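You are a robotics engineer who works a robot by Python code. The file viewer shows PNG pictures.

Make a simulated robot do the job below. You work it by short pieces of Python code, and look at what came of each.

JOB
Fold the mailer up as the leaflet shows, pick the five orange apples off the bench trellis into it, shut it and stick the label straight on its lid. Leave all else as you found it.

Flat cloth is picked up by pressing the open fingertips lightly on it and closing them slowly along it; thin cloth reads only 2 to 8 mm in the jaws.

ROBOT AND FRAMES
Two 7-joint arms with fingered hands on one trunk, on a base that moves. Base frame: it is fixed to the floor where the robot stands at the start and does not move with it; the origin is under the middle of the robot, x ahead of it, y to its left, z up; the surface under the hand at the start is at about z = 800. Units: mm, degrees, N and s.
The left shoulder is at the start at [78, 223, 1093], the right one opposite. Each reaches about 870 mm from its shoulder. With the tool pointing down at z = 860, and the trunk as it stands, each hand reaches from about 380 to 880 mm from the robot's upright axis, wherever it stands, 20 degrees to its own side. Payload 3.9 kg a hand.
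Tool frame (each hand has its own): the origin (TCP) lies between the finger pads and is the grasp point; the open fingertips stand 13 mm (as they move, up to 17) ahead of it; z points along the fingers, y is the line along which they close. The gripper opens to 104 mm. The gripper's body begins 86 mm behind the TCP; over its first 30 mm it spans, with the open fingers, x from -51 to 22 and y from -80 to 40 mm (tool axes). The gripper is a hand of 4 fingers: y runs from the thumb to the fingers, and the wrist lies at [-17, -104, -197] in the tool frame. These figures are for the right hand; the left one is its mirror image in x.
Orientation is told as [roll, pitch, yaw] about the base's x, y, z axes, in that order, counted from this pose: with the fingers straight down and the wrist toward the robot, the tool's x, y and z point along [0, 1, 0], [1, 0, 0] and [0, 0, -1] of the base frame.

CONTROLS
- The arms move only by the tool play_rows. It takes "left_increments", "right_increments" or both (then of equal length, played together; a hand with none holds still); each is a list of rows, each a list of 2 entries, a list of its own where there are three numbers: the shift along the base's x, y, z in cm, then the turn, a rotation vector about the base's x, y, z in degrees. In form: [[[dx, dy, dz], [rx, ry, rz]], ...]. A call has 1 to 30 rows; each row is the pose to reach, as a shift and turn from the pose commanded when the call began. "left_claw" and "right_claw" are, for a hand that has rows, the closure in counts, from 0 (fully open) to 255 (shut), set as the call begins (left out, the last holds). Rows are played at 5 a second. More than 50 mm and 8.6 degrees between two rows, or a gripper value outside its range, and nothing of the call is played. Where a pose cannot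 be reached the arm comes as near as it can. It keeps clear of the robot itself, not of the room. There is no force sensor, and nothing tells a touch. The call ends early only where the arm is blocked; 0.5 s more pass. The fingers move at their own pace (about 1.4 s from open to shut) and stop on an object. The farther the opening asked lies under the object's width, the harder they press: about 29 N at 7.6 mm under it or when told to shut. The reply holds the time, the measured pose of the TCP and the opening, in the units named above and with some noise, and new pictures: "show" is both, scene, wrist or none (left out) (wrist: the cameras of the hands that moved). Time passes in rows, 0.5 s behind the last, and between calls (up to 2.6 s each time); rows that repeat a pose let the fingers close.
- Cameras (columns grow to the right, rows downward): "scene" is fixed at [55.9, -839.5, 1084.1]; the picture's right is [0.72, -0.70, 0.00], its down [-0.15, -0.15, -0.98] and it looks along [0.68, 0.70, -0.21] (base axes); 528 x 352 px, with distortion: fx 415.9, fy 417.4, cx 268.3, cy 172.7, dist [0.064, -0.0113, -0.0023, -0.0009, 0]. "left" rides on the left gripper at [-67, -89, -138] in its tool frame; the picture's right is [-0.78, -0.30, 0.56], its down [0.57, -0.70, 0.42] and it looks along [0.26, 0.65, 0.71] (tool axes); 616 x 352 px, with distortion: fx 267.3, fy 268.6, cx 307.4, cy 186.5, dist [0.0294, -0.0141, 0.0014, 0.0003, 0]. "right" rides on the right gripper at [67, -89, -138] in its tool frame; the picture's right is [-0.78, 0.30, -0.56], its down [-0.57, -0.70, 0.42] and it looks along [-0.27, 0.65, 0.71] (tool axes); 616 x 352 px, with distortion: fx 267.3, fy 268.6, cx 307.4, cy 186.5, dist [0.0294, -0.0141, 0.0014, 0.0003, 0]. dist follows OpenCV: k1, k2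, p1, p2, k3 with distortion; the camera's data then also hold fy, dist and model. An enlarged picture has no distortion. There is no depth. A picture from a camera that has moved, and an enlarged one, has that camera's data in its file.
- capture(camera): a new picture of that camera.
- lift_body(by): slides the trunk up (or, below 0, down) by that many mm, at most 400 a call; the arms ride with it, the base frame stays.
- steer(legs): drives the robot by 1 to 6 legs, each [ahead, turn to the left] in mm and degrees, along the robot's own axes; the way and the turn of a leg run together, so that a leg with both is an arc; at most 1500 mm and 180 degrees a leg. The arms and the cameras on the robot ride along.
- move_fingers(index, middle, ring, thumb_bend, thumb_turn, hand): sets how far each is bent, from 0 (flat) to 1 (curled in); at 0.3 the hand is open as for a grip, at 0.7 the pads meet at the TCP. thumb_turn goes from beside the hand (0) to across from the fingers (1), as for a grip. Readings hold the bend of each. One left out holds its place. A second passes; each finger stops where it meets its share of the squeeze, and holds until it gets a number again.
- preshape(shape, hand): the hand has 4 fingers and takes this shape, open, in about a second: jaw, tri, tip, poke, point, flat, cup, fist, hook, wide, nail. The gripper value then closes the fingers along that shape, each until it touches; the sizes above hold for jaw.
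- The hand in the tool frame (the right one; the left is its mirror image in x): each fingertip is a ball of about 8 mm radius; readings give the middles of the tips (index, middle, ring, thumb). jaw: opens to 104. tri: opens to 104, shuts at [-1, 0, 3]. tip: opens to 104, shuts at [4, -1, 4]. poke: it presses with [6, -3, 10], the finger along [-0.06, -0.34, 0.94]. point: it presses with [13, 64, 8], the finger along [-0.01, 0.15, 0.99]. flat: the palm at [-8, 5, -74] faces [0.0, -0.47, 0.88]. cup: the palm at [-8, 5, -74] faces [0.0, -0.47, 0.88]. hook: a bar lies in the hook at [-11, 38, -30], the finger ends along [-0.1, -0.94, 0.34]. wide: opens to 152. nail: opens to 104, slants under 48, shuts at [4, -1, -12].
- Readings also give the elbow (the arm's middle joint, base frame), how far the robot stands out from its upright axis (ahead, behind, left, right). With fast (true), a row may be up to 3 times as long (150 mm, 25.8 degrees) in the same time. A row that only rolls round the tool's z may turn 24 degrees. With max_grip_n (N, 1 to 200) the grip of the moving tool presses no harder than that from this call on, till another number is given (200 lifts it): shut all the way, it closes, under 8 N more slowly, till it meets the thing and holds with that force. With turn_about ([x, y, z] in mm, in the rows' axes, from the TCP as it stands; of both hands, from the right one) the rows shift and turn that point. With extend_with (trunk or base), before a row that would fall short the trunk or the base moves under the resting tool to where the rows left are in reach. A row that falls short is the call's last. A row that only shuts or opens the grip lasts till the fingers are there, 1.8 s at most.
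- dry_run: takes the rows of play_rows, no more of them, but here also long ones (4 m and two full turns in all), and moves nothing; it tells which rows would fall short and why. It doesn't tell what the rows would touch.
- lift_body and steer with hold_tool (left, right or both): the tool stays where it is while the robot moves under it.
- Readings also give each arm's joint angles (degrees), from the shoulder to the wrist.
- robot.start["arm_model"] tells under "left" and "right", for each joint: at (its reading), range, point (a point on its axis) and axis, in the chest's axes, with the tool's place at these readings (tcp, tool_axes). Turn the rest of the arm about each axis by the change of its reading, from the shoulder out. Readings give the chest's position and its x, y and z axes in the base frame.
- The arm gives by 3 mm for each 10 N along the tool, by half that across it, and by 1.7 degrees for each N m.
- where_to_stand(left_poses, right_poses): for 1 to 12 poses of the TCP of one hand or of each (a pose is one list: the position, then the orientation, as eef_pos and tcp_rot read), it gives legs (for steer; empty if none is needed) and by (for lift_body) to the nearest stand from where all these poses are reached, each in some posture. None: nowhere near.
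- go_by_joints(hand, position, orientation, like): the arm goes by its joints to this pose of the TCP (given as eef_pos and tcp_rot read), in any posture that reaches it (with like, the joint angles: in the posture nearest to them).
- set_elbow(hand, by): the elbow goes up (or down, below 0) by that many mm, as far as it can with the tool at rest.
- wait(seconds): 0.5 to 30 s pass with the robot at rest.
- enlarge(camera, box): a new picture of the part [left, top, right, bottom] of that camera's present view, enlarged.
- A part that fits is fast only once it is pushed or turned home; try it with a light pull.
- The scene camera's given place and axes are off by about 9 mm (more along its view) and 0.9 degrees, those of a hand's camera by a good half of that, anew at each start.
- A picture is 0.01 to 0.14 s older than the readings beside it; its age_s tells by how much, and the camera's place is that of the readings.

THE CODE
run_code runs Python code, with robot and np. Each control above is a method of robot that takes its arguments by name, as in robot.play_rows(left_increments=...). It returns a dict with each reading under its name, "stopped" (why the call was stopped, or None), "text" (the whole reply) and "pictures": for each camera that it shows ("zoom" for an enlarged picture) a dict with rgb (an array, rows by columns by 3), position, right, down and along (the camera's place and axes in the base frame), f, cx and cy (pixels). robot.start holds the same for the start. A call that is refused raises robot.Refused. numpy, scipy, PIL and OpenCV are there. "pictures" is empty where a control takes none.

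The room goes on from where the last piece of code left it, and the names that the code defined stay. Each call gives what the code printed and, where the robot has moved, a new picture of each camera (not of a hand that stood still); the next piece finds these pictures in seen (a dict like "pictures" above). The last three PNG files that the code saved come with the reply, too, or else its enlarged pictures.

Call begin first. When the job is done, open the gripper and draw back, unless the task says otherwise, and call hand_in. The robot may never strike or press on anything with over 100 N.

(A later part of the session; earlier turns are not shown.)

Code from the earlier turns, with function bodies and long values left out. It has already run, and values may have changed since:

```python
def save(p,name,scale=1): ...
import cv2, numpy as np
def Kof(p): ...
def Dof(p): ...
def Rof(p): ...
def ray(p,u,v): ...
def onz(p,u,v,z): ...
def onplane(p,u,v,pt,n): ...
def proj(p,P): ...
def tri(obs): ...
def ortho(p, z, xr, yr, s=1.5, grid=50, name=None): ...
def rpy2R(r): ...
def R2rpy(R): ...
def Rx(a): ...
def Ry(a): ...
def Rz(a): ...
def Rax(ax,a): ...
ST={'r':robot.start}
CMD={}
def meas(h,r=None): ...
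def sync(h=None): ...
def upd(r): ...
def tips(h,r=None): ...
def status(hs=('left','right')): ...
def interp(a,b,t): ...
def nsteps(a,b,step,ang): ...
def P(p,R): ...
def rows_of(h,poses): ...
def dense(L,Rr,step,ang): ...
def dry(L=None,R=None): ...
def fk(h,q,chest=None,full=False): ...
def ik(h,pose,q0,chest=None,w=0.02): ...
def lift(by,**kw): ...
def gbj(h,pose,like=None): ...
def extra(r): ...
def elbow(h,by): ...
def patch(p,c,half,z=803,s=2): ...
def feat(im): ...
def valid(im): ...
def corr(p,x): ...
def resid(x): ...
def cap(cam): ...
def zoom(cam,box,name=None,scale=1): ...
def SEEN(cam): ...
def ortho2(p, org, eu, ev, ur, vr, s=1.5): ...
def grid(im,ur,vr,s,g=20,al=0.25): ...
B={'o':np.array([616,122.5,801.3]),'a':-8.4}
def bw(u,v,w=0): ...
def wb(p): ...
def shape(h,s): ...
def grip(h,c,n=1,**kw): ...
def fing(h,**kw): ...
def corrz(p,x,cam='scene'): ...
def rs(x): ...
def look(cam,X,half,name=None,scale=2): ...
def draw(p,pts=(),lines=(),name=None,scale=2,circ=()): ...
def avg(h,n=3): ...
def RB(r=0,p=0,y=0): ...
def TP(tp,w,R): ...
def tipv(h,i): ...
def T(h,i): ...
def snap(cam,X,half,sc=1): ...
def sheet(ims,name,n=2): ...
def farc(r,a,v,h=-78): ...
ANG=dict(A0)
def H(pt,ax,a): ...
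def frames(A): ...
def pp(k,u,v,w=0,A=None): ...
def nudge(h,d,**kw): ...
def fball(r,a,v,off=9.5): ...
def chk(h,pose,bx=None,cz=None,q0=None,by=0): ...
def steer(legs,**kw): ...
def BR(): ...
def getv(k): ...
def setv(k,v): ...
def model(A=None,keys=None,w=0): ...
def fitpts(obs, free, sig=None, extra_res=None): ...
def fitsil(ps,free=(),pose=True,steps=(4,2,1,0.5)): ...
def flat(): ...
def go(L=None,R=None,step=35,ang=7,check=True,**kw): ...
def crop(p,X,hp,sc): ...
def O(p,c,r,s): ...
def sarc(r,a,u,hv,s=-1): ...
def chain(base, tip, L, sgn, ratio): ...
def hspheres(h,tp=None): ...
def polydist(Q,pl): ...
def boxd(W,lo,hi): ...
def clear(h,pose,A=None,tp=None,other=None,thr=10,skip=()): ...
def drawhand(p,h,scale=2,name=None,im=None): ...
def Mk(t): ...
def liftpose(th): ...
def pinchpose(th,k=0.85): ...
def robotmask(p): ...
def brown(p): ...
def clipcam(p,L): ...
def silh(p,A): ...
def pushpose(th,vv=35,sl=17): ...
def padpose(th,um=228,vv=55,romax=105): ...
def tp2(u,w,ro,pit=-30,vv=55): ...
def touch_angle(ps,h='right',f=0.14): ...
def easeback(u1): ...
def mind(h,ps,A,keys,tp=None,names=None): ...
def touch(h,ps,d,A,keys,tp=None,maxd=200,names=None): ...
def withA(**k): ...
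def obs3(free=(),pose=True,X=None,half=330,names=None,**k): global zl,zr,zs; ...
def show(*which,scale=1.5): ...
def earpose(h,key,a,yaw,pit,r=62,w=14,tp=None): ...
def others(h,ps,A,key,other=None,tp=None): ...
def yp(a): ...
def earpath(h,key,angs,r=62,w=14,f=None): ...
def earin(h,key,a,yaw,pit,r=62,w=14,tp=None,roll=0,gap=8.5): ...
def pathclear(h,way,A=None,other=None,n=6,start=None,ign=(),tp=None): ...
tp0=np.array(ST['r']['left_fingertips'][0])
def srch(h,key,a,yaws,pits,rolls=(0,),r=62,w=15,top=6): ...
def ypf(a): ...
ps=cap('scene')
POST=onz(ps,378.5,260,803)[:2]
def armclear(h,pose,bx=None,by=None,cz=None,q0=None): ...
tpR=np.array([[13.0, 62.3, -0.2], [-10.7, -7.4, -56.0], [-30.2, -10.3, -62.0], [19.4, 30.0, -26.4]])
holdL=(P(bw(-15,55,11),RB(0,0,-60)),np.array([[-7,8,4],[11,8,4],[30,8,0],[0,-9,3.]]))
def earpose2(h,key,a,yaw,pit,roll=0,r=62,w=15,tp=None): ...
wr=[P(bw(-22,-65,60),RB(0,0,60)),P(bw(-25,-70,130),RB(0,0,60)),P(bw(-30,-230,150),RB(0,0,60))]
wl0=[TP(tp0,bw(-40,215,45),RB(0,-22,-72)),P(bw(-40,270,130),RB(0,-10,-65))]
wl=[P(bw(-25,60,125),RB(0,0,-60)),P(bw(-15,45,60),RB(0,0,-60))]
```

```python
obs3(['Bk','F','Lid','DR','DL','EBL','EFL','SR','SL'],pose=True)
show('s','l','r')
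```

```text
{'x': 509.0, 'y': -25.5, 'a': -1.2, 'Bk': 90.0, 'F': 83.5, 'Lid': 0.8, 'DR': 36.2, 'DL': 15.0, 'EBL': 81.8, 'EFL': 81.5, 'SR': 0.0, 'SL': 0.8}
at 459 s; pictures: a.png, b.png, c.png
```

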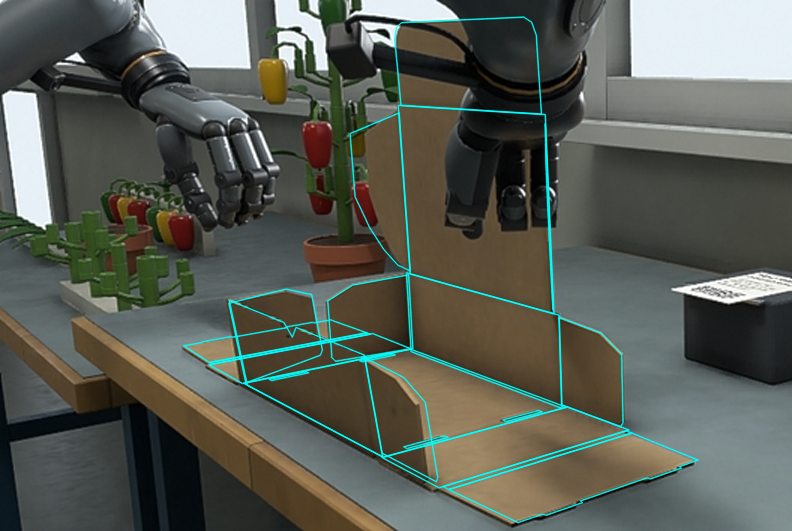

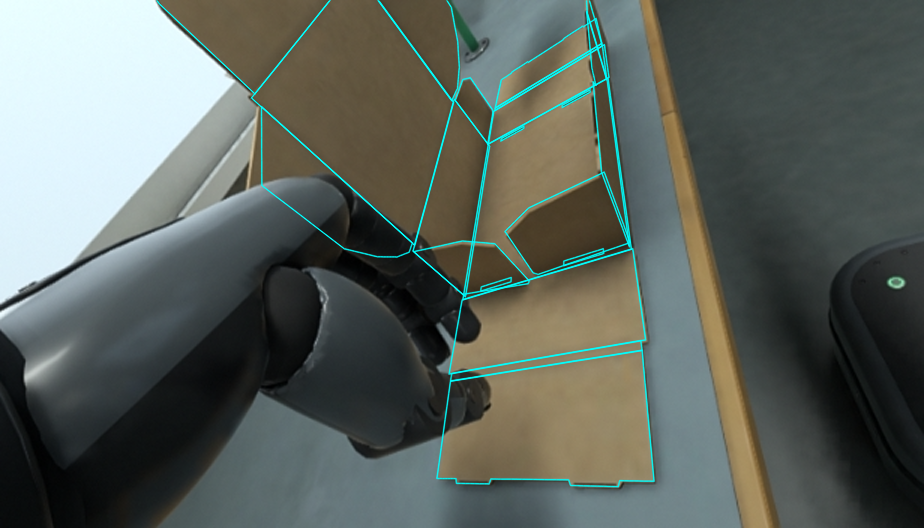

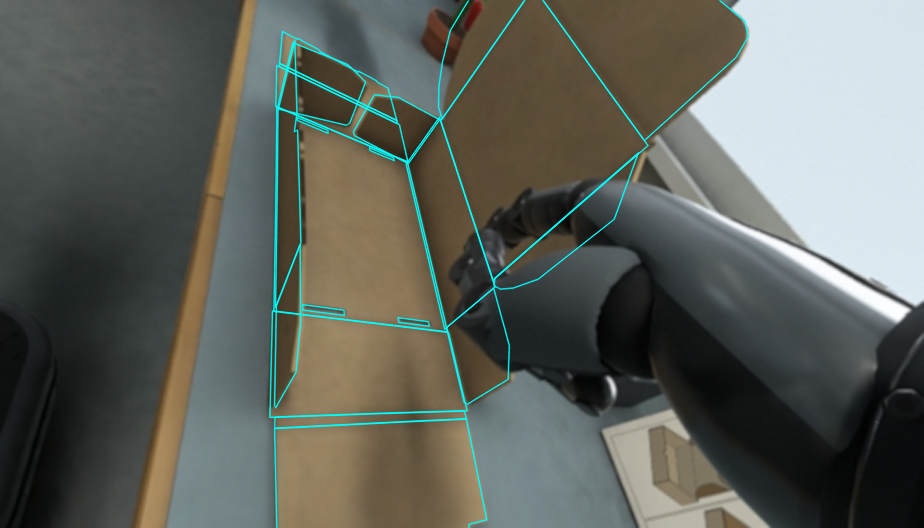

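```python
ANG.update(DL=0,SL=0,SR=0,Lid=0.5);B['a']=-1.5
go(L=[P(bw(-30,200,135),RB(0,0,-60))]+wl,step=30)
go(L=P(bw(-15,45,11),RB(0,0,-60)),step=12)
grip_dummy=None
fing('right',index=0.3)
tpr=np.array(ST['r']['right_fingertips'][0])
def ypb(a): return np.interp(a,[-22,20,50,90,130],[52,55,58,62,62]),np.interp(a,[-22,20,60,130],[-10,-10,-18,-20]),np.interp(a,[-22,20,60,130],[20,18,5,0])
def earpath2(h,key,angs,f,r=63,w=15): return [earpose2(h,key,a,*f(a),r=r,w=w)[0] for a in angs]
for a in [-20,-10,0,20,40,60,90,110,125]:
    ps_,A=earpose2('right','EBR',a,*ypb(a),r=66,w=16)
    c=others('right',ps_,A,'EBR',other=CMD['left'])
    print(a,{k:v for k,v in c.items() if v<12},np.round(armclear('right',ps_)))
stR=earpose2('right','EBR',-20,*ypb(-20),r=66,w=16)[0]
print(wb(stR[0]+stR[1]@tpr))
w0=[TP(tpr,bw(60,-250,130),stR[1]),TP(tpr,bw(125,-215,110),stR[1]),TP(tpr,bw(125,-205,50),stR[1]),stR]
pathclear('right',w0);print([np.round(armclear('right',x)) for x in w0])
```

```text
left pos [491.9  18.9 861.9] rot [  0.    0.2 -61.9] err [-2.   1.   0.4] [ 0.2  0.1 -0.1] gap 13.3 jaw q [  9  26 -32 123  38 -78 -14]
t 461.7 chest [32.8, -26.4, 1217.3] base [31.7, -26.9, -0.9] stopped None
left pos [492.9  20.5 815.9] rot [  0.1   0.1 -61.3] err [-2.3  0.6  3.4] [ 0.1 -0.   0.2] gap 13.4 jaw q [  7  26 -33 117  37 -71 -17]
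t 463.1 chest [30.7, -26.3, 1217.1] base [31.6, -26.9, -0.9] stopped None
right [[12.4, 58.6, 2.5], [-10.8, -7.1, -56.8], [-29.6, -10.2, -60.6], [18.3, 29.6, -26.0]] [0.3, 1.0, 1.0, 1.0, 0.88] {}
-20 {'EBR:index': 0, 'EBR:thumbtip': 9} [47.  0.]
-10 {'EBR:index': 2, 'EBR:thumbtip': 9} [51.  0.]
0 {'EBR:index': 4, 'EBR:thumbtip': 10} [56.  0.]
20 {'EBR:index': 5} [74.  0.]
40 {'EBR:index': 3} [111.   0.]
60 {'EBR:index': 2} [149.   0.]
90 {'EBR:index': 3} [173.   0.]
110 {'EBR:index': 3} [190.   0.]
125 {'EBR:index': 3} [200.   0.]
[ 113.  -180.6   16. ]
  -> [  35. -303.  118.] {}
  -> [ 100. -268.   98.] {}
  -> [ 100. -258.   38.] {}
  -> [  88. -234.    4.] {'EBR:thumbtip': 8, 'table:indextip': 10}
[array([63.,  0.]), array([15.,  0.]), array([21.,  0.]), array([47.,  0.])]
at 465 s; pictures: scene, right, left
```

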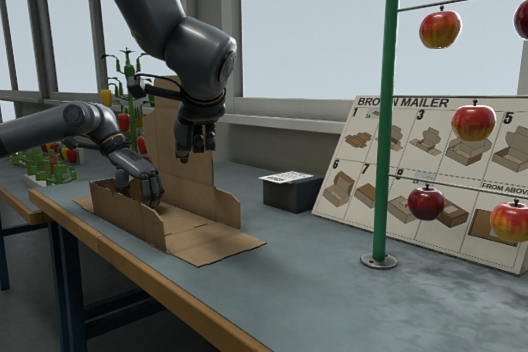

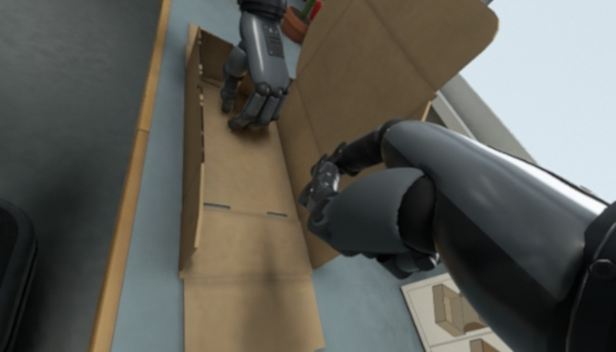

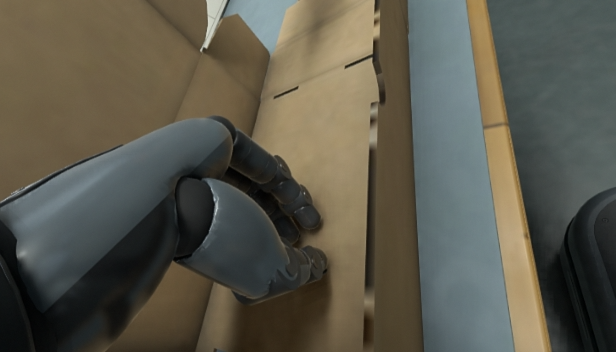

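```python
w0=[TP(tpr,bw(50,-225,130),stR[1]),TP(tpr,bw(106,-198,115),stR[1]),TP(tpr,bw(110,-192,55),stR[1]),stR]
pathclear('right',w0);print([np.round(armclear('right',x)) for x in w0])
go(R=w0[:2],step=20)
obs3(pose=False);show('s','l','r')
```

```text
-> [  25. -278.  118.] {}
  -> [  81. -251.  103.] {}
  -> [  85. -245.   43.] {}
  -> [  88. -234.    4.] {'EBR:thumbtip': 8, 'table:indextip': 10}
[array([78.,  0.]), array([40.,  0.]), array([41.,  0.]), array([47.,  0.])]
right pos [ 584.  -276.5  904.4] rot [19.8 -9.8 50.6] err [ 0.9  2.  -0.1] [-0.2  0.  -0.1] gap 26.4 fingers q [ 44  76 -55  93 130 -49 -43]
t 467.4 chest [30.9, -25.8, 1215.7] base [31.6, -26.9, -0.9] stopped None
at 467 s; pictures: scene, right, a.png, b.png, c.png
```

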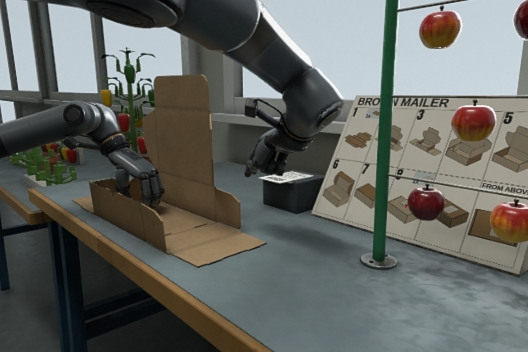

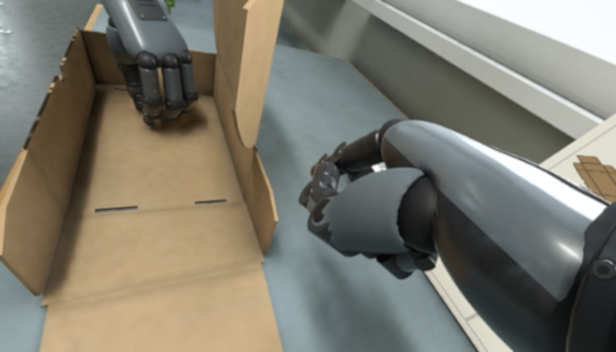

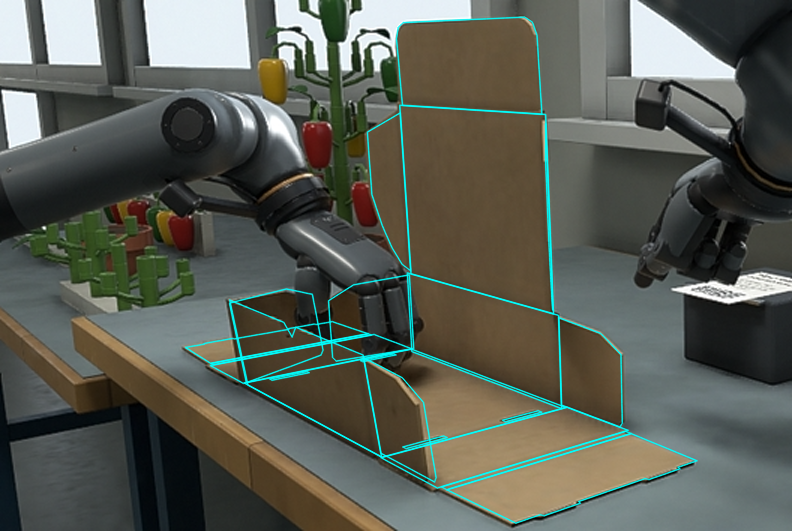

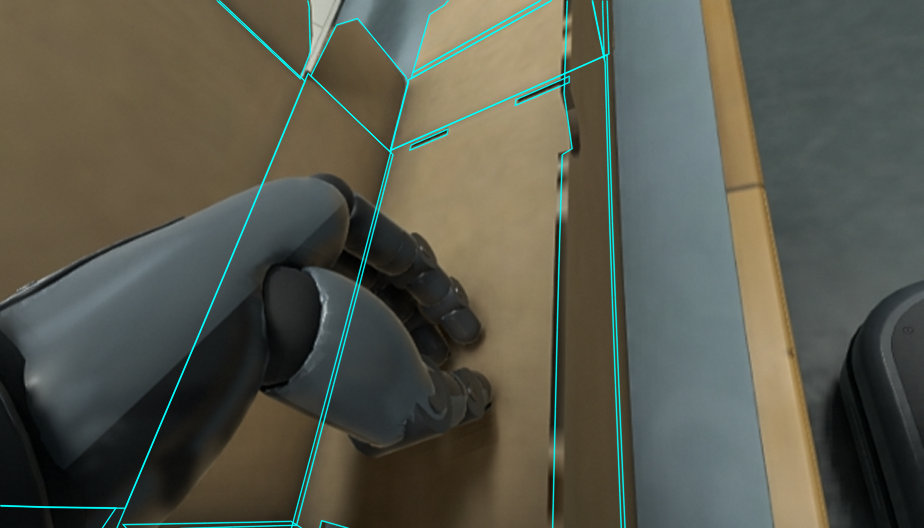

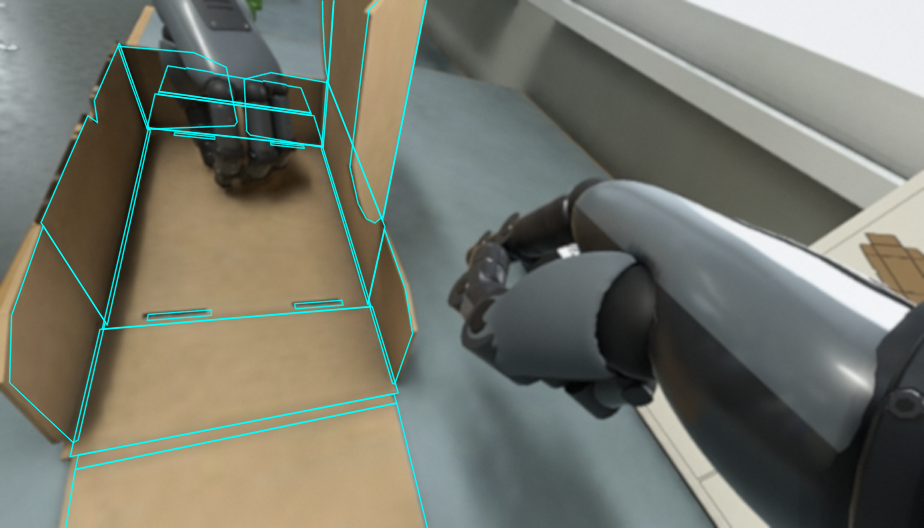

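```python
go(R=w0[2:],step=15)
go(R=earpath2('right','EBR',[-10,0,15,30,45,60,75,90,100,110,116,121],ypb,r=65,w=16),step=15)
ANG['EBR']=121
z1=look('left',bw(20,-100,40),130);i1=draw(z1,lines=model(keys=['EBR','Bk','floor']),scale=1)
z1=look('right',bw(20,-100,40),130);i3=draw(z1,lines=model(keys=['EBR','Bk','floor']),scale=1)
go(R=earpath2('right','EBR',[105,90,75,55],ypb,r=65,w=16),step=15)
ANG['EBR']=85
z2=look('left',bw(20,-100,40),130);i2=draw(z2,lines=model(keys=['EBR','Bk','floor']),scale=1)
z2=look('right',bw(20,-100,40),130);i4=draw(z2,lines=model(keys=['EBR','Bk','floor']),scale=1)
sheet([i1,i2,i3,i4],'c.png')
```

```text
right pos [ 590.6 -261.6  805.3] rot [19.8 -9.9 50.6] err [ 0.1 -0.3 -0.2] [-0.1 -0.  -0.1] gap 26.4 fingers q [ 40  63 -56  81 127 -46 -51]
t 469.4 chest [31.2, -26.3, 1216.7] base [31.6, -26.9, -0.9] stopped None
right pos [ 508.  -177.5  799.4] rot [  0.7 -20.   60.2] err [-1.8  0.4 -0.5] [ 0.3 -0.1 -0.3] gap 26.1 fingers q [ 36  74 -71 115 111  -9 -51]
t 473.5 chest [31.3, -26.4, 1218.7] base [31.7, -26.9, -0.9] stopped None
right pos [ 518.3 -248.2  799.3] rot [  6.5 -17.1  56.9] err [ 0.3 -0.3 -2.1] [ 0.  -0.2 -0.1] gap 25.4 fingers q [ 26  75 -54 105 127 -27 -64]
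t 475.7 chest [31.4, -26.9, 1219.1] base [31.7, -26.9, -0.9] stopped None
at 476 s; pictures: scene, right, left, c.png
```

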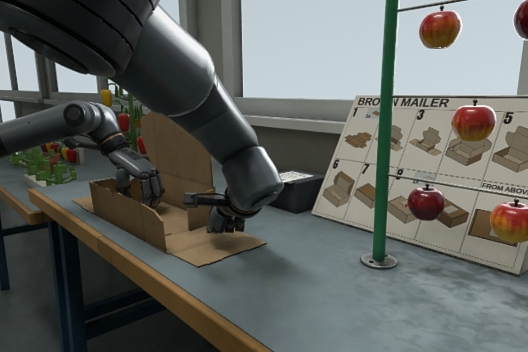

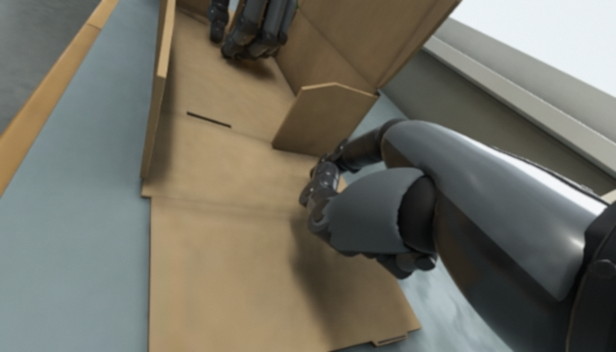

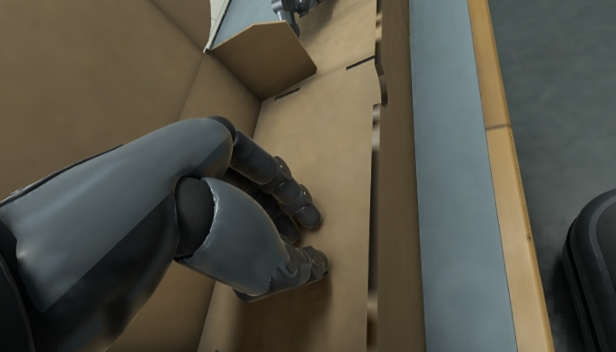

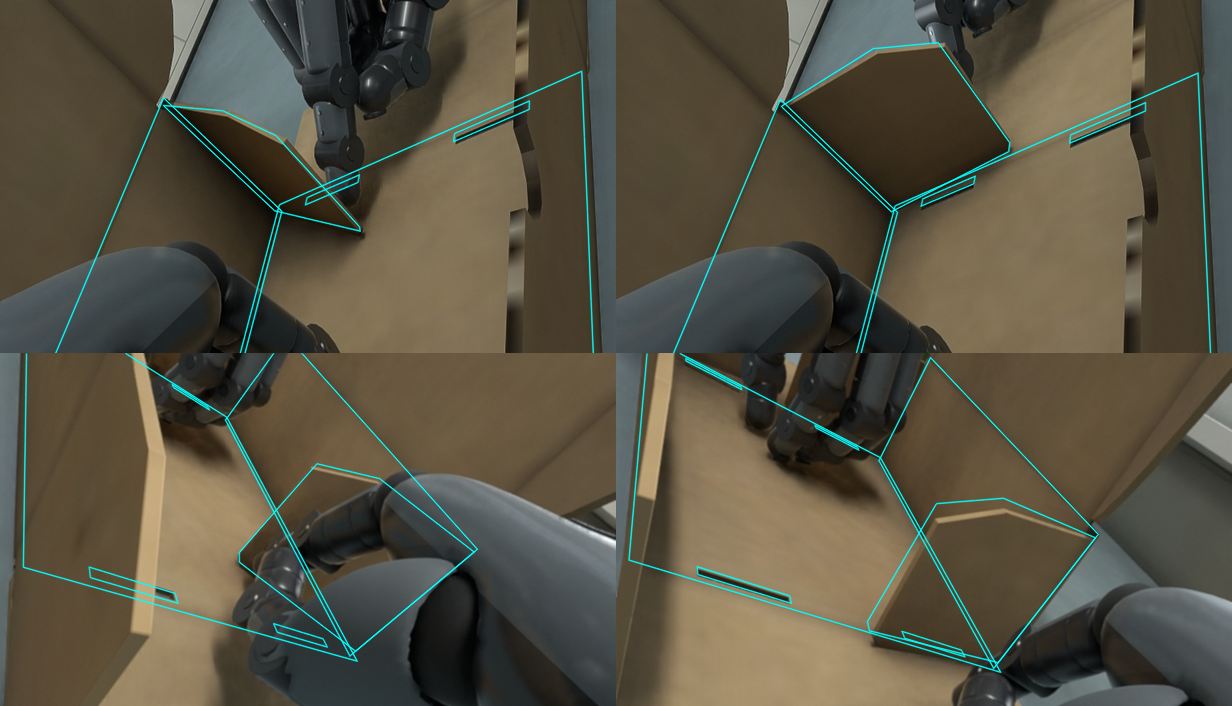

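```python
ANG['EBR']=84;ANG['EFR']=-4
def ypf2(a): return np.interp(a,[-25,20,90,130],[62,65,78,75]),-22,0
stF=earpose2('right','EFR',-24,62,-22,0,r=64,w=15)[0]
farF=(stF[0]+BR()@np.array([0,-45,8]),stF[1])
way2=[TP(tpr,bw(20,-215,45),RB(0,-18,60)),TP(tpr,bw(-30,-260,50),RB(0,-18,62)),TP(tpr,bw(-110,-250,40),RB(0,-22,62)),farF,stF]
pathclear('right',way2,other=CMD['left'])
for a in [-10,20,60,90,110,124]:
    ps_,A=earpose2('right','EFR',a,*ypf2(a),r=63,w=15)
    print(a,{k:v for k,v in others('right',ps_,A,'EFR',other=CMD['left']).items() if v<12})
sweep=earpath2('right','EFR',[-10,0,15,30,45,60,75,90,100,110,118,124],ypf2,r=63,w=15)
try:
    go(R=way2,step=25)
except RuntimeError as e: print(e)
obs3(pose=False);show('s','r')
```

```text
-> [   2. -270.   29.] {'SR:indextip': 6, 'table:indextip': 9}
  -> [ -46. -316.   34.] {}
  -> [-125. -305.   20.] {}
  -> [-132. -274.    5.] {}
  -> [-132. -229.   -3.] {'table:indextip': 9}
-10 {'EFR:index': -3}
20 {'EFR:index': 0}
60 {'EFR:index': 2}
90 {'EFR:index': 3}
110 {'EFR:index': 3}
124 {'EFR:index': 3}
right pos [ 369.5 -251.1  798.5] rot [  0.1 -22.3  60.1] err [-1.4  0.3  0.2] [ 0.3 -0.1 -0.4] gap 25.4 fingers q [-25  81 -17 127 130 -22 -85]
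t 479.0 chest [31.0, -26.6, 1214.3] base [31.6, -26.9, -0.9] stopped None
at 479 s; pictures: scene, right, left, a.png, b.png
```

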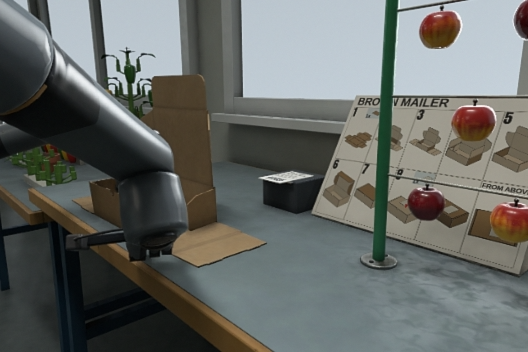

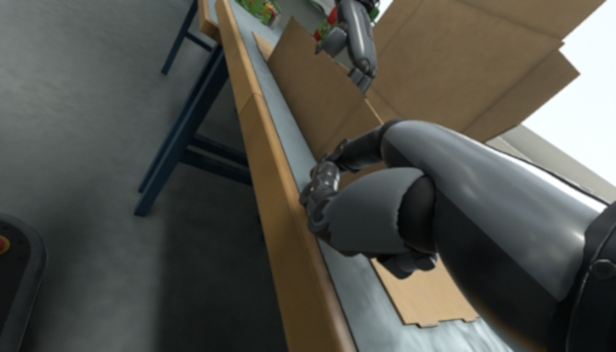

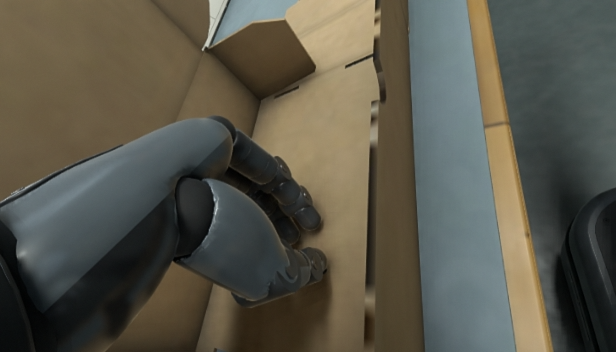

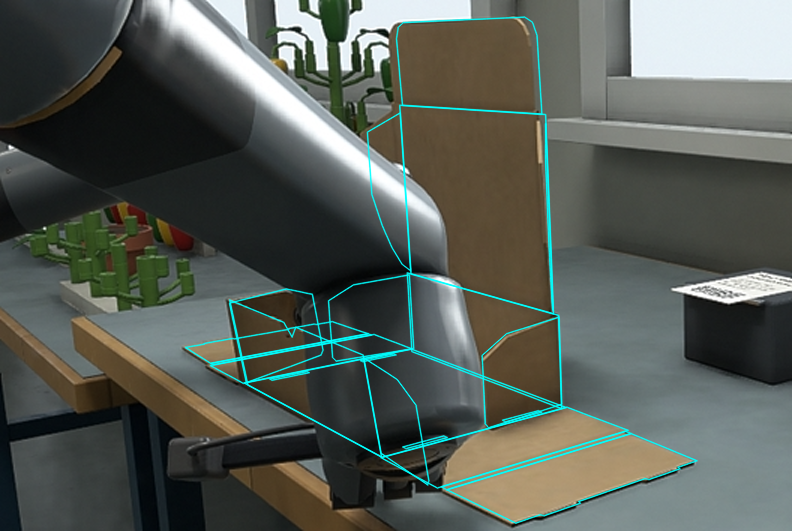

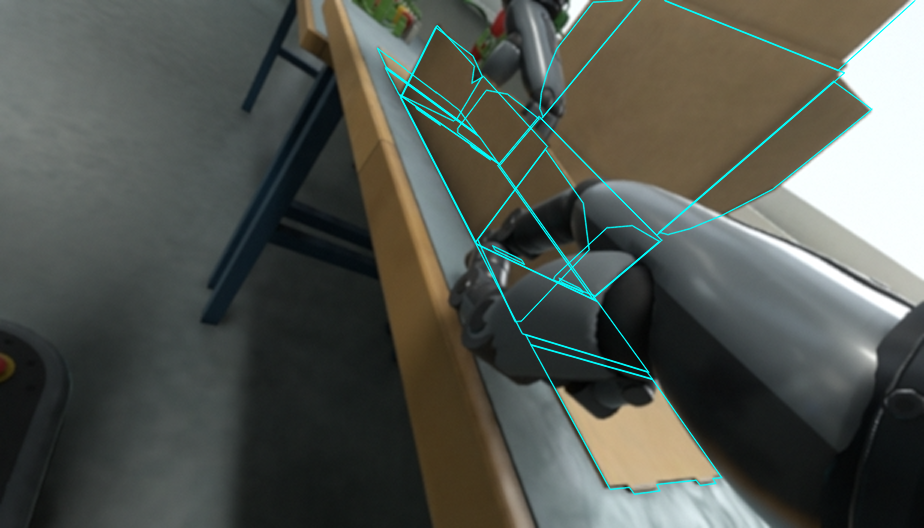

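```python
go(R=sweep,step=15)
ANG['EFR']=124
z1=look('left',bw(-20,-100,40),130);i1=draw(z1,lines=model(keys=['EFR','F','floor']),scale=1)
z1=look('right',bw(-20,-100,40),130);i3=draw(z1,lines=model(keys=['EFR','F','floor']),scale=1)
go(R=earpath2('right','EFR',[105,90,75,55],ypf2,r=63,w=15),step=15)
ANG['EFR']=85
z2=look('left',bw(-20,-100,40),130);i2=draw(z2,lines=model(keys=['EFR','F','floor']),scale=1)
z2=look('right',bw(-20,-100,40),130);i4=draw(z2,lines=model(keys=['EFR','F','floor']),scale=1)
sheet([i1,i2,i3,i4],'c.png')
```

```text
right pos [ 478.5 -173.7  796.7] rot [  0.3 -22.2  73.6] err [ 0.4  1.1 -1.6] [ 0.3  0.2 -0.2] gap 25.3 fingers q [ 12  64 -40 111 111 -36 -68]
t 483.2 chest [31.2, -27.6, 1218.0] base [31.6, -26.9, -0.9] stopped None
right pos [ 460.9 -244.7  796.7] rot [  0.  -21.9  70.1] err [-0.1  0.2 -1.2] [-0.1  0.   0.1] gap 25.1 fingers q [  2  70 -30 110 122 -38 -79]
t 485.2 chest [31.1, -27.6, 1217.8] base [31.7, -26.9, -0.9] stopped None
at 485 s; pictures: scene, right, c.png
```

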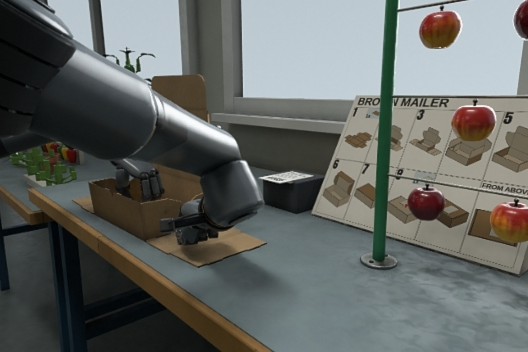

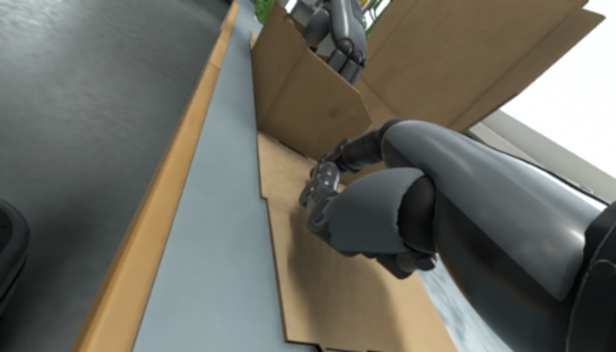

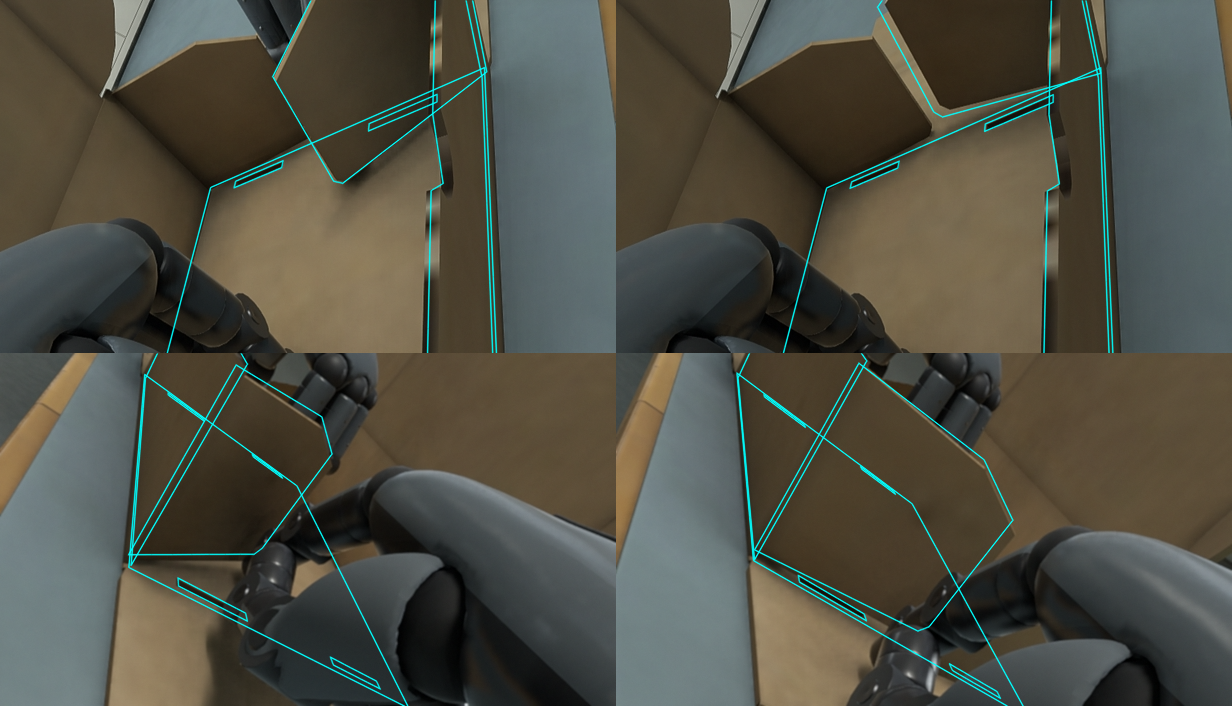

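```python
ANG['EFR']=81
go(R=[TP(tpr,bw(-40,-215,45),RB(0,-22,70)),TP(tpr,bw(-30,-230,140),RB(0,-25,55))],step=30)
obs3(['Bk','F','Lid','EBR','EFR'],pose=False)
Rp=RB(0,-35,40)
w0=[TP(tpr,bw(10,-130,170),Rp),TP(tpr,bw(45,-75,175),Rp),TP(tpr,bw(66,-70,175),Rp)]
pathclear('right',w0,other=CMD['left'])
print(pp('Lid',81+175,-70,8.5))
show('s','l','r')
```

```text
right pos [ 450.1 -305.5  917.8] rot [  0.  -25.   53.2] err [-0.6  0.1 -1.2] [-0.  -0.  -0.3] gap 25.1 fingers q [-34  88  11 125 140 -27 -74]
t 486.9 chest [31.2, -27.3, 1217.1] base [31.7, -26.9, -0.9] stopped None
{'Bk': 90.0, 'F': 83.5, 'Lid': 3.5, 'EBR': 85.5, 'EFR': 80.2}
  -> [ -20. -171.  138.] {}
  -> [  15. -116.  143.] {'DR:ring': 6}
  -> [  36. -111.  143.] {'DR:ring': -7, 'DR:palm': 0, 'DR:ringtip': 2, 'Lid:indextip': 0, 'Lid:index': 4, 'DR:middle': 11}
[ 65.1 -70.  172.7]
at 487 s; pictures: scene, right, a.png, b.png, c.png
```

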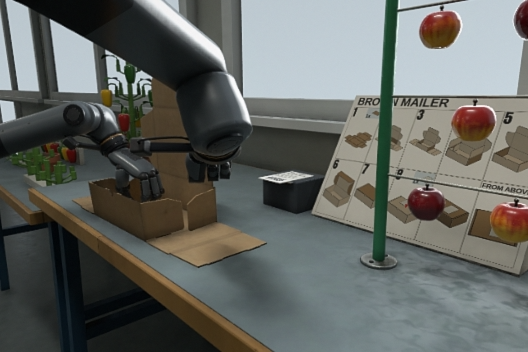

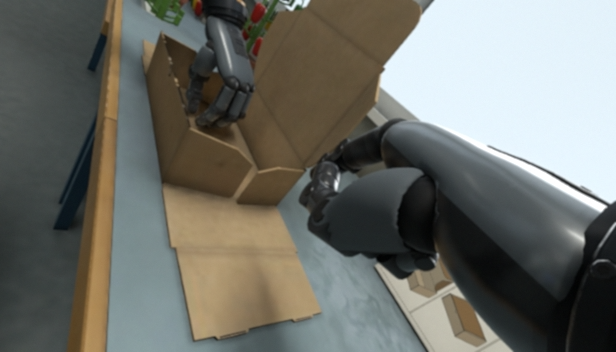

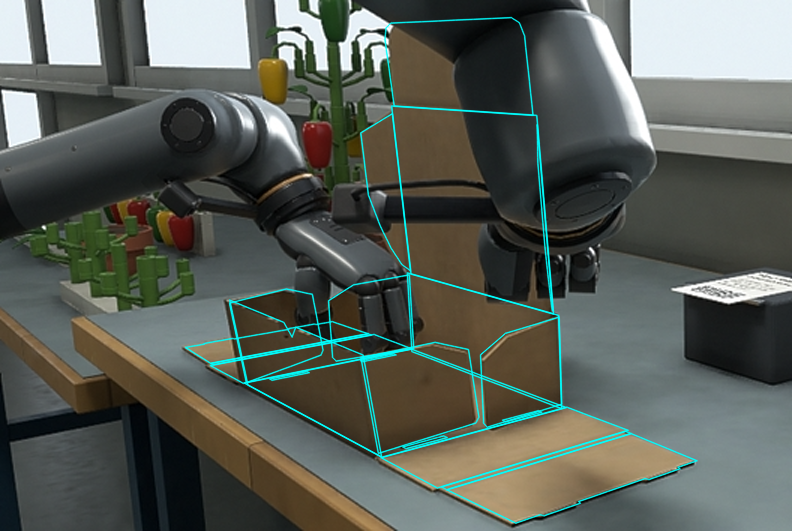

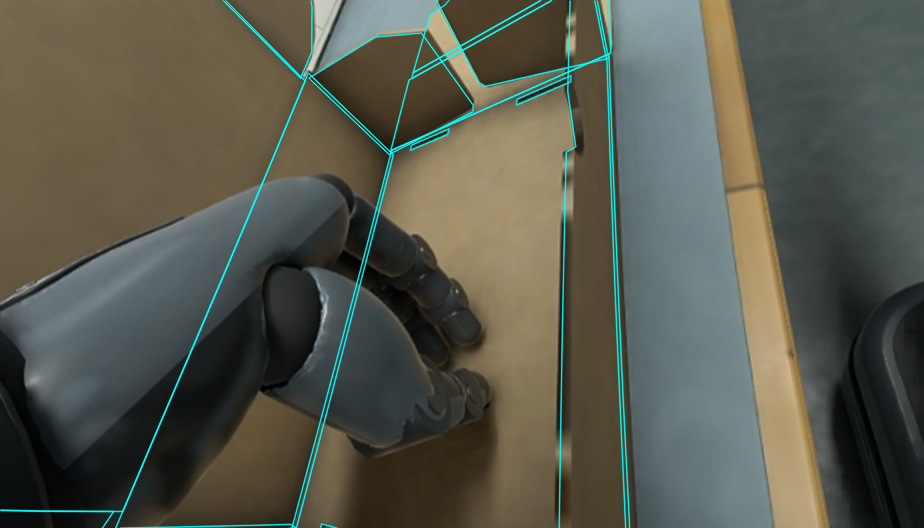

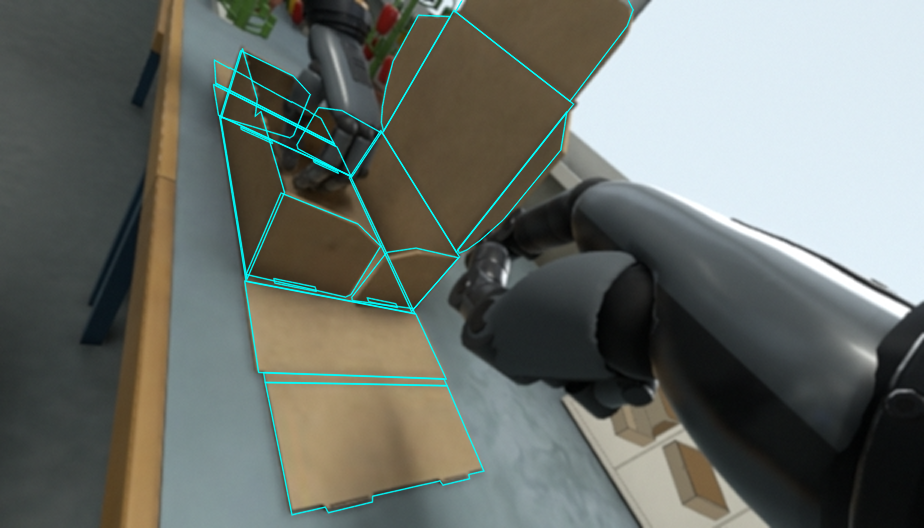

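```python
ANG.update(Bk=92,Lid=1.5)
Rp=RB(0,-40,22)
w0=[TP(tpr,bw(0,-130,185),Rp),TP(tpr,bw(35,-55,190),Rp),TP(tpr,bw(62,-50,190),Rp)]
pathclear('right',w0,other=CMD['left'])
print(pp('Lid',81+190,-50,8.5), pp('Lid',81+190,-50,8.5,withA(Bk=83)))
print(clear('right',TP(tpr,bw(93,-50,190),Rp),withA(Bk=83),other=CMD['left'],thr=20))
print(chk('right',w0[1]));print(chk('right',w0[2]))
try: go(R=w0)
except RuntimeError as e: print(e)
```

```text
-> [ -38. -159.  149.] {}
  -> [ -3. -84. 154.] {}
  -> [ 24. -79. 154.] {'Lid:indextip': 0, 'Lid:index': 8}
[ 61.5 -50.  187.6] [ 91.3 -50.  188.4]
{'Lid:index': 9, 'Lid:indextip': -1}
q [-27.   3. -32. 136.  -5. -34.  -4.] e 0 0 elbow [ -16. -245.  948.] wrist [ 316. -197. 1039.]
q [ 52.  74. -76. 139. 163.  57. -82.] e 0 0 elbow [ 262. -497. 1190.] wrist [ 343. -193. 1039.]
right pos [ 530.2 -101.4  957. ] rot [  0.  -40.1  20.7] err [-0.3  3.6  1.3] [ 0.  -0.1  0.2] gap 25.1 fingers q [-17  14 -32 131 -13 -34  16]
t 490.3 chest [30.9, -25.5, 1215.9] base [31.6, -26.9, -0.9] stopped None
at 490 s; pictures: scene, right
```

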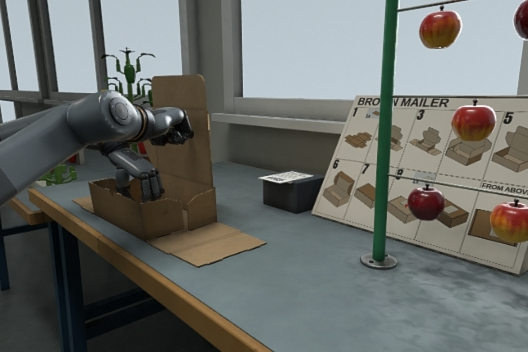

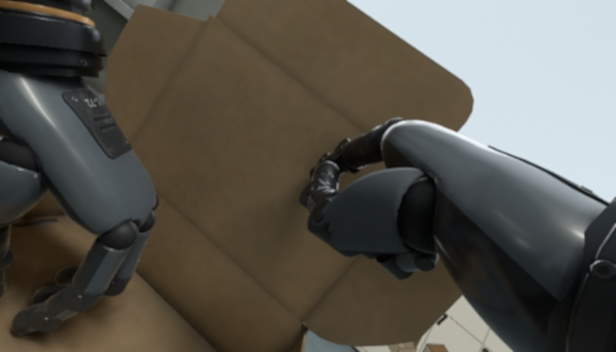

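```python
go(R=TP(tpr,bw(94,-50,190),Rp),step=10)
ANG.update(Bk=85,Lid=-1);obs3(['Bk','Lid'],pose=False)
go(R=TP(tpr,bw(50,-50,190),Rp),step=12)
ANG.update(Bk=88,Lid=0.5);obs3(['Bk','Lid'],pose=False)
show('s','l')
```

```text
right pos [ 563.  -104.2  955.9] rot [ -0.1 -40.   20.2] err [0.6 1.6 0.2] [-0.1 -0.  -0.4] gap 25.1 fingers q [-11  13 -30 126 -11 -34  16]
t 491.5 chest [31.4, -25.8, 1215.9] base [31.7, -26.9, -0.9] stopped None
{'Bk': 83.5, 'Lid': -2.5}
right pos [ 517.4 -104.   956.1] rot [  0.  -40.1  20.2] err [-1.1  0.7  0.4] [ 0.  -0.1 -0.3] gap 25.1 fingers q [-20  14 -33 133 -15 -33  16]
t 492.7 chest [31.1, -25.8, 1215.9] base [31.7, -26.9, -0.9] stopped None
{'Bk': 86.5, 'Lid': 1.2}
at 493 s; pictures: scene, right, a.png, b.png
```

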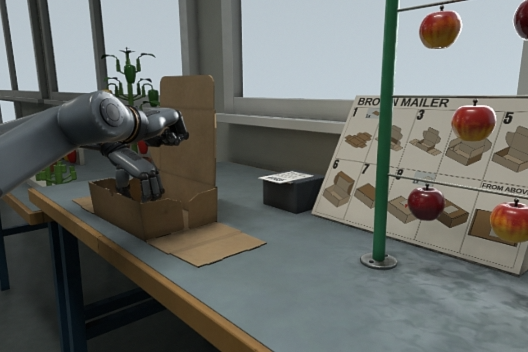

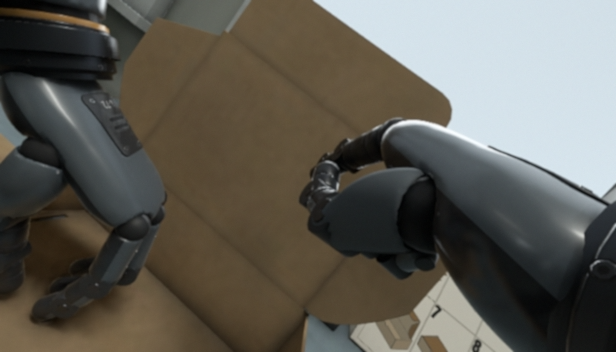

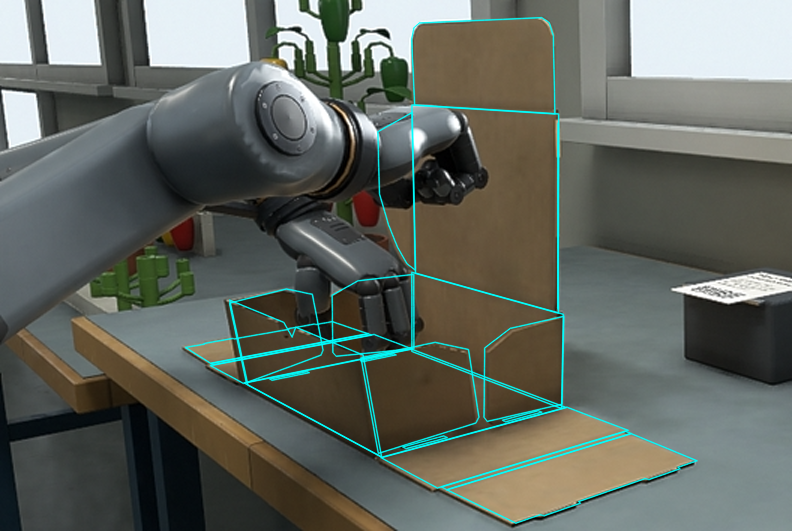

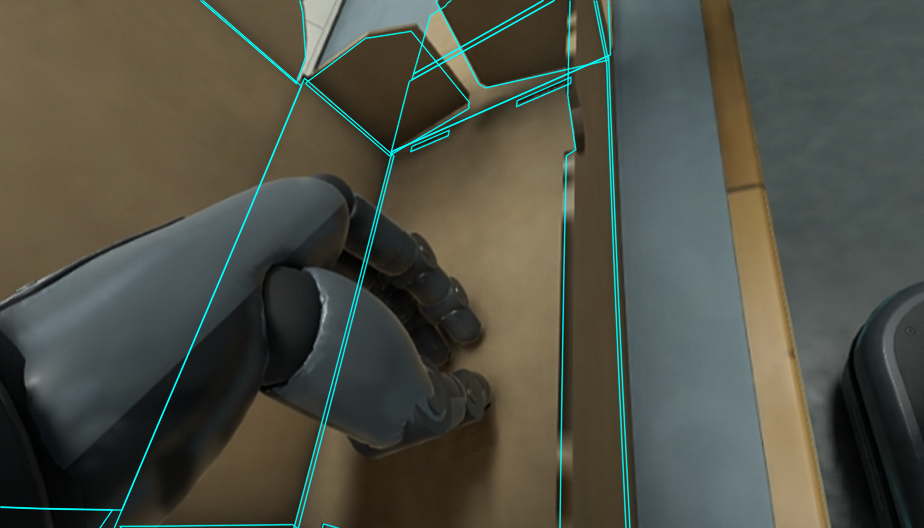

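```python
go(R=P(bw(-40,-170,165),RB(0,-20,45)),L=[P(bw(-20,45,60),RB(0,0,-60)),P(bw(-25,55,130),RB(0,0,-60)),P(bw(-25,270,140),RB(0,-5,-80))],step=30)
shape('right','jaw');grip('right',225,2)
JM={}
for c in (255,225,190,160,130,100,60,0):
    grip('left',c,2);JM[c]=np.array(ST['r']['left_fingertips'])
wr=[P(bw(-25,-75,130),RB(0,-5,60)),P(bw(-18,-62,60),RB(0,0,60))]
pathclear('right',wr+[P(bw(-15,-60,11),RB(0,0,60))])
```

```text
left pos [490.6 248.2 941.7] rot [  0.1  -4.7 -81.6] err [-0.5  3.1  0.2] [ 0.3 -0.1 -0.1] gap 14.0 jaw q [  5  40   9 118  85 -99 -53]
right pos [ 462.4 -194.7  967.6] rot [  0.  -20.1  43.1] err [-2.2 -0.3  1.1] [ 0.1 -0.1 -0.4] gap 25.1 fingers q [-13  93 -21 144  25 -15  44]
t 497.2 chest [32.3, -26.0, 1215.9] base [31.7, -26.9, -0.9] stopped None
right jaw [[11.9, 57.0, 3.4], [-11.8, 53.8, 4.1], [-34.0, 49.7, 1.7], [1.3, -56.3, 3.1]] [0.31, 0.33, 0.37, 0.35, 0.97] 94.8
right 225 [[8.7, 12.5, 4.1], [-10.7, 13.2, 2.8], [-31.4, 14.8, 0.3], [0.5, -13.9, 2.2]] [0.66, 0.66, 0.65, 0.66, 1.0] 12.1 {}
left 255 [[-6.4, 4.0, 4.5], [10.9, 3.0, 2.9], [30.1, 5.2, 1.5], [0.6, -3.8, 2.1]] [0.71, 0.71, 0.71, 0.71, 1.0] 0.2 {}
left 225 [[-8.0, 13.4, 3.8], [11.8, 14.3, 4.0], [31.7, 15.2, 1.6], [-0.1, -13.4, 3.4]] [0.65, 0.65, 0.65, 0.66, 1.0] 11.4 {}
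left 190 [[-8.9, 20.9, 4.3], [10.8, 21.0, 4.3], [31.1, 21.2, 1.3], [-0.1, -22.5, 2.8]] [0.6, 0.6, 0.6, 0.6, 1.0] 25.7 {}
left 160 [[-9.2, 26.7, 4.2], [11.5, 28.4, 3.7], [31.9, 26.9, 1.1], [0.2, -28.7, 2.9]] [0.55, 0.55, 0.55, 0.57, 1.0] 37.5 {}
left 130 [[-9.4, 33.0, 4.1], [11.6, 32.7, 3.6], [32.5, 32.5, 1.0], [0.5, -35.3, 2.8]] [0.51, 0.5, 0.5, 0.5, 1.0] 50.5 {}
left 100 [[-9.9, 38.3, 4.6], [11.0, 39.0, 3.7], [33.2, 38.3, 0.3], [0.9, -40.7, 2.9]] [0.46, 0.46, 0.46, 0.46, 1.0] 62.6 {}
left 60 [[-11.3, 46.6, 3.8], [11.1, 48.1, 4.2], [34.1, 48.3, 0.5], [0.0, -48.6, 3.0]] [0.4, 0.39, 0.39, 0.4, 0.99] 78.7 {}
left 0 [[-12.2, 58.9, 3.3], [11.6, 59.7, 3.7], [34.9, 59.6, 0.6], [-0.6, -59.9, 0.7]] [0.31, 0.3, 0.3, 0.34, 0.98] 103.4 {}
  -> [-25. -75. 130.] {}
  -> [-18. -62.  60.] {}
  -> [-15. -60.  11.] {'floor:indextip': 0, 'floor:middletip': 0, 'floor:ringtip': 2, 'floor:thumbtip': -1, 'table:middletip': 2, 'table:thumbtip': 2, 'floor:index': 11, 'floor:middle': 11, 'table:indextip': 2, 'table:ringtip': 5}
at 509 s; pictures: scene, right, left
```

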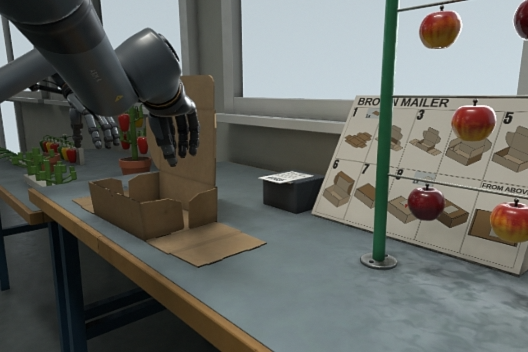

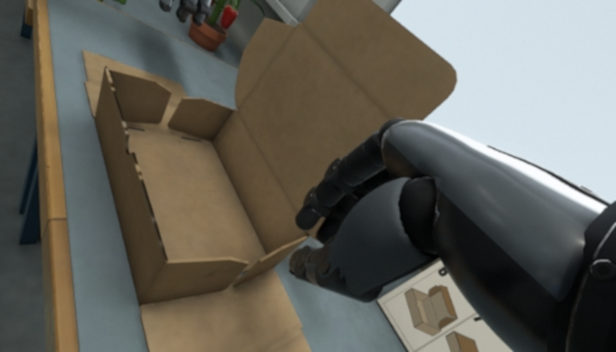

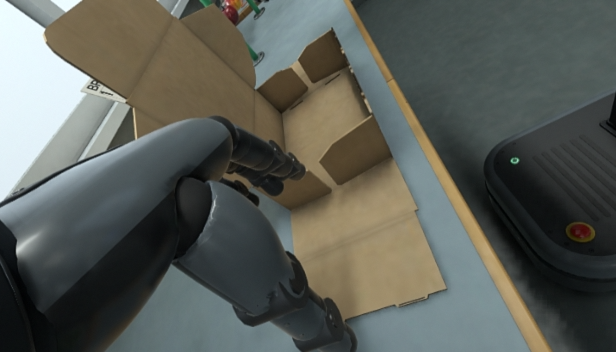

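```python
ANG.update(EBR=75,EBL=78)
obs3(['Bk','F','Lid','EBR','EFR','EBL','EFL'],pose=True)
show('s','l','r',scale=2)
```

```text
{'x': 508.0, 'y': -24.5, 'a': -1.5, 'Bk': 86.5, 'F': 85.0, 'Lid': 1.2, 'EBR': 86.2, 'EFR': 83.2, 'EBL': 84.0, 'EFL': 78.5}
at 509 s; pictures: a.png, b.png, c.png
```

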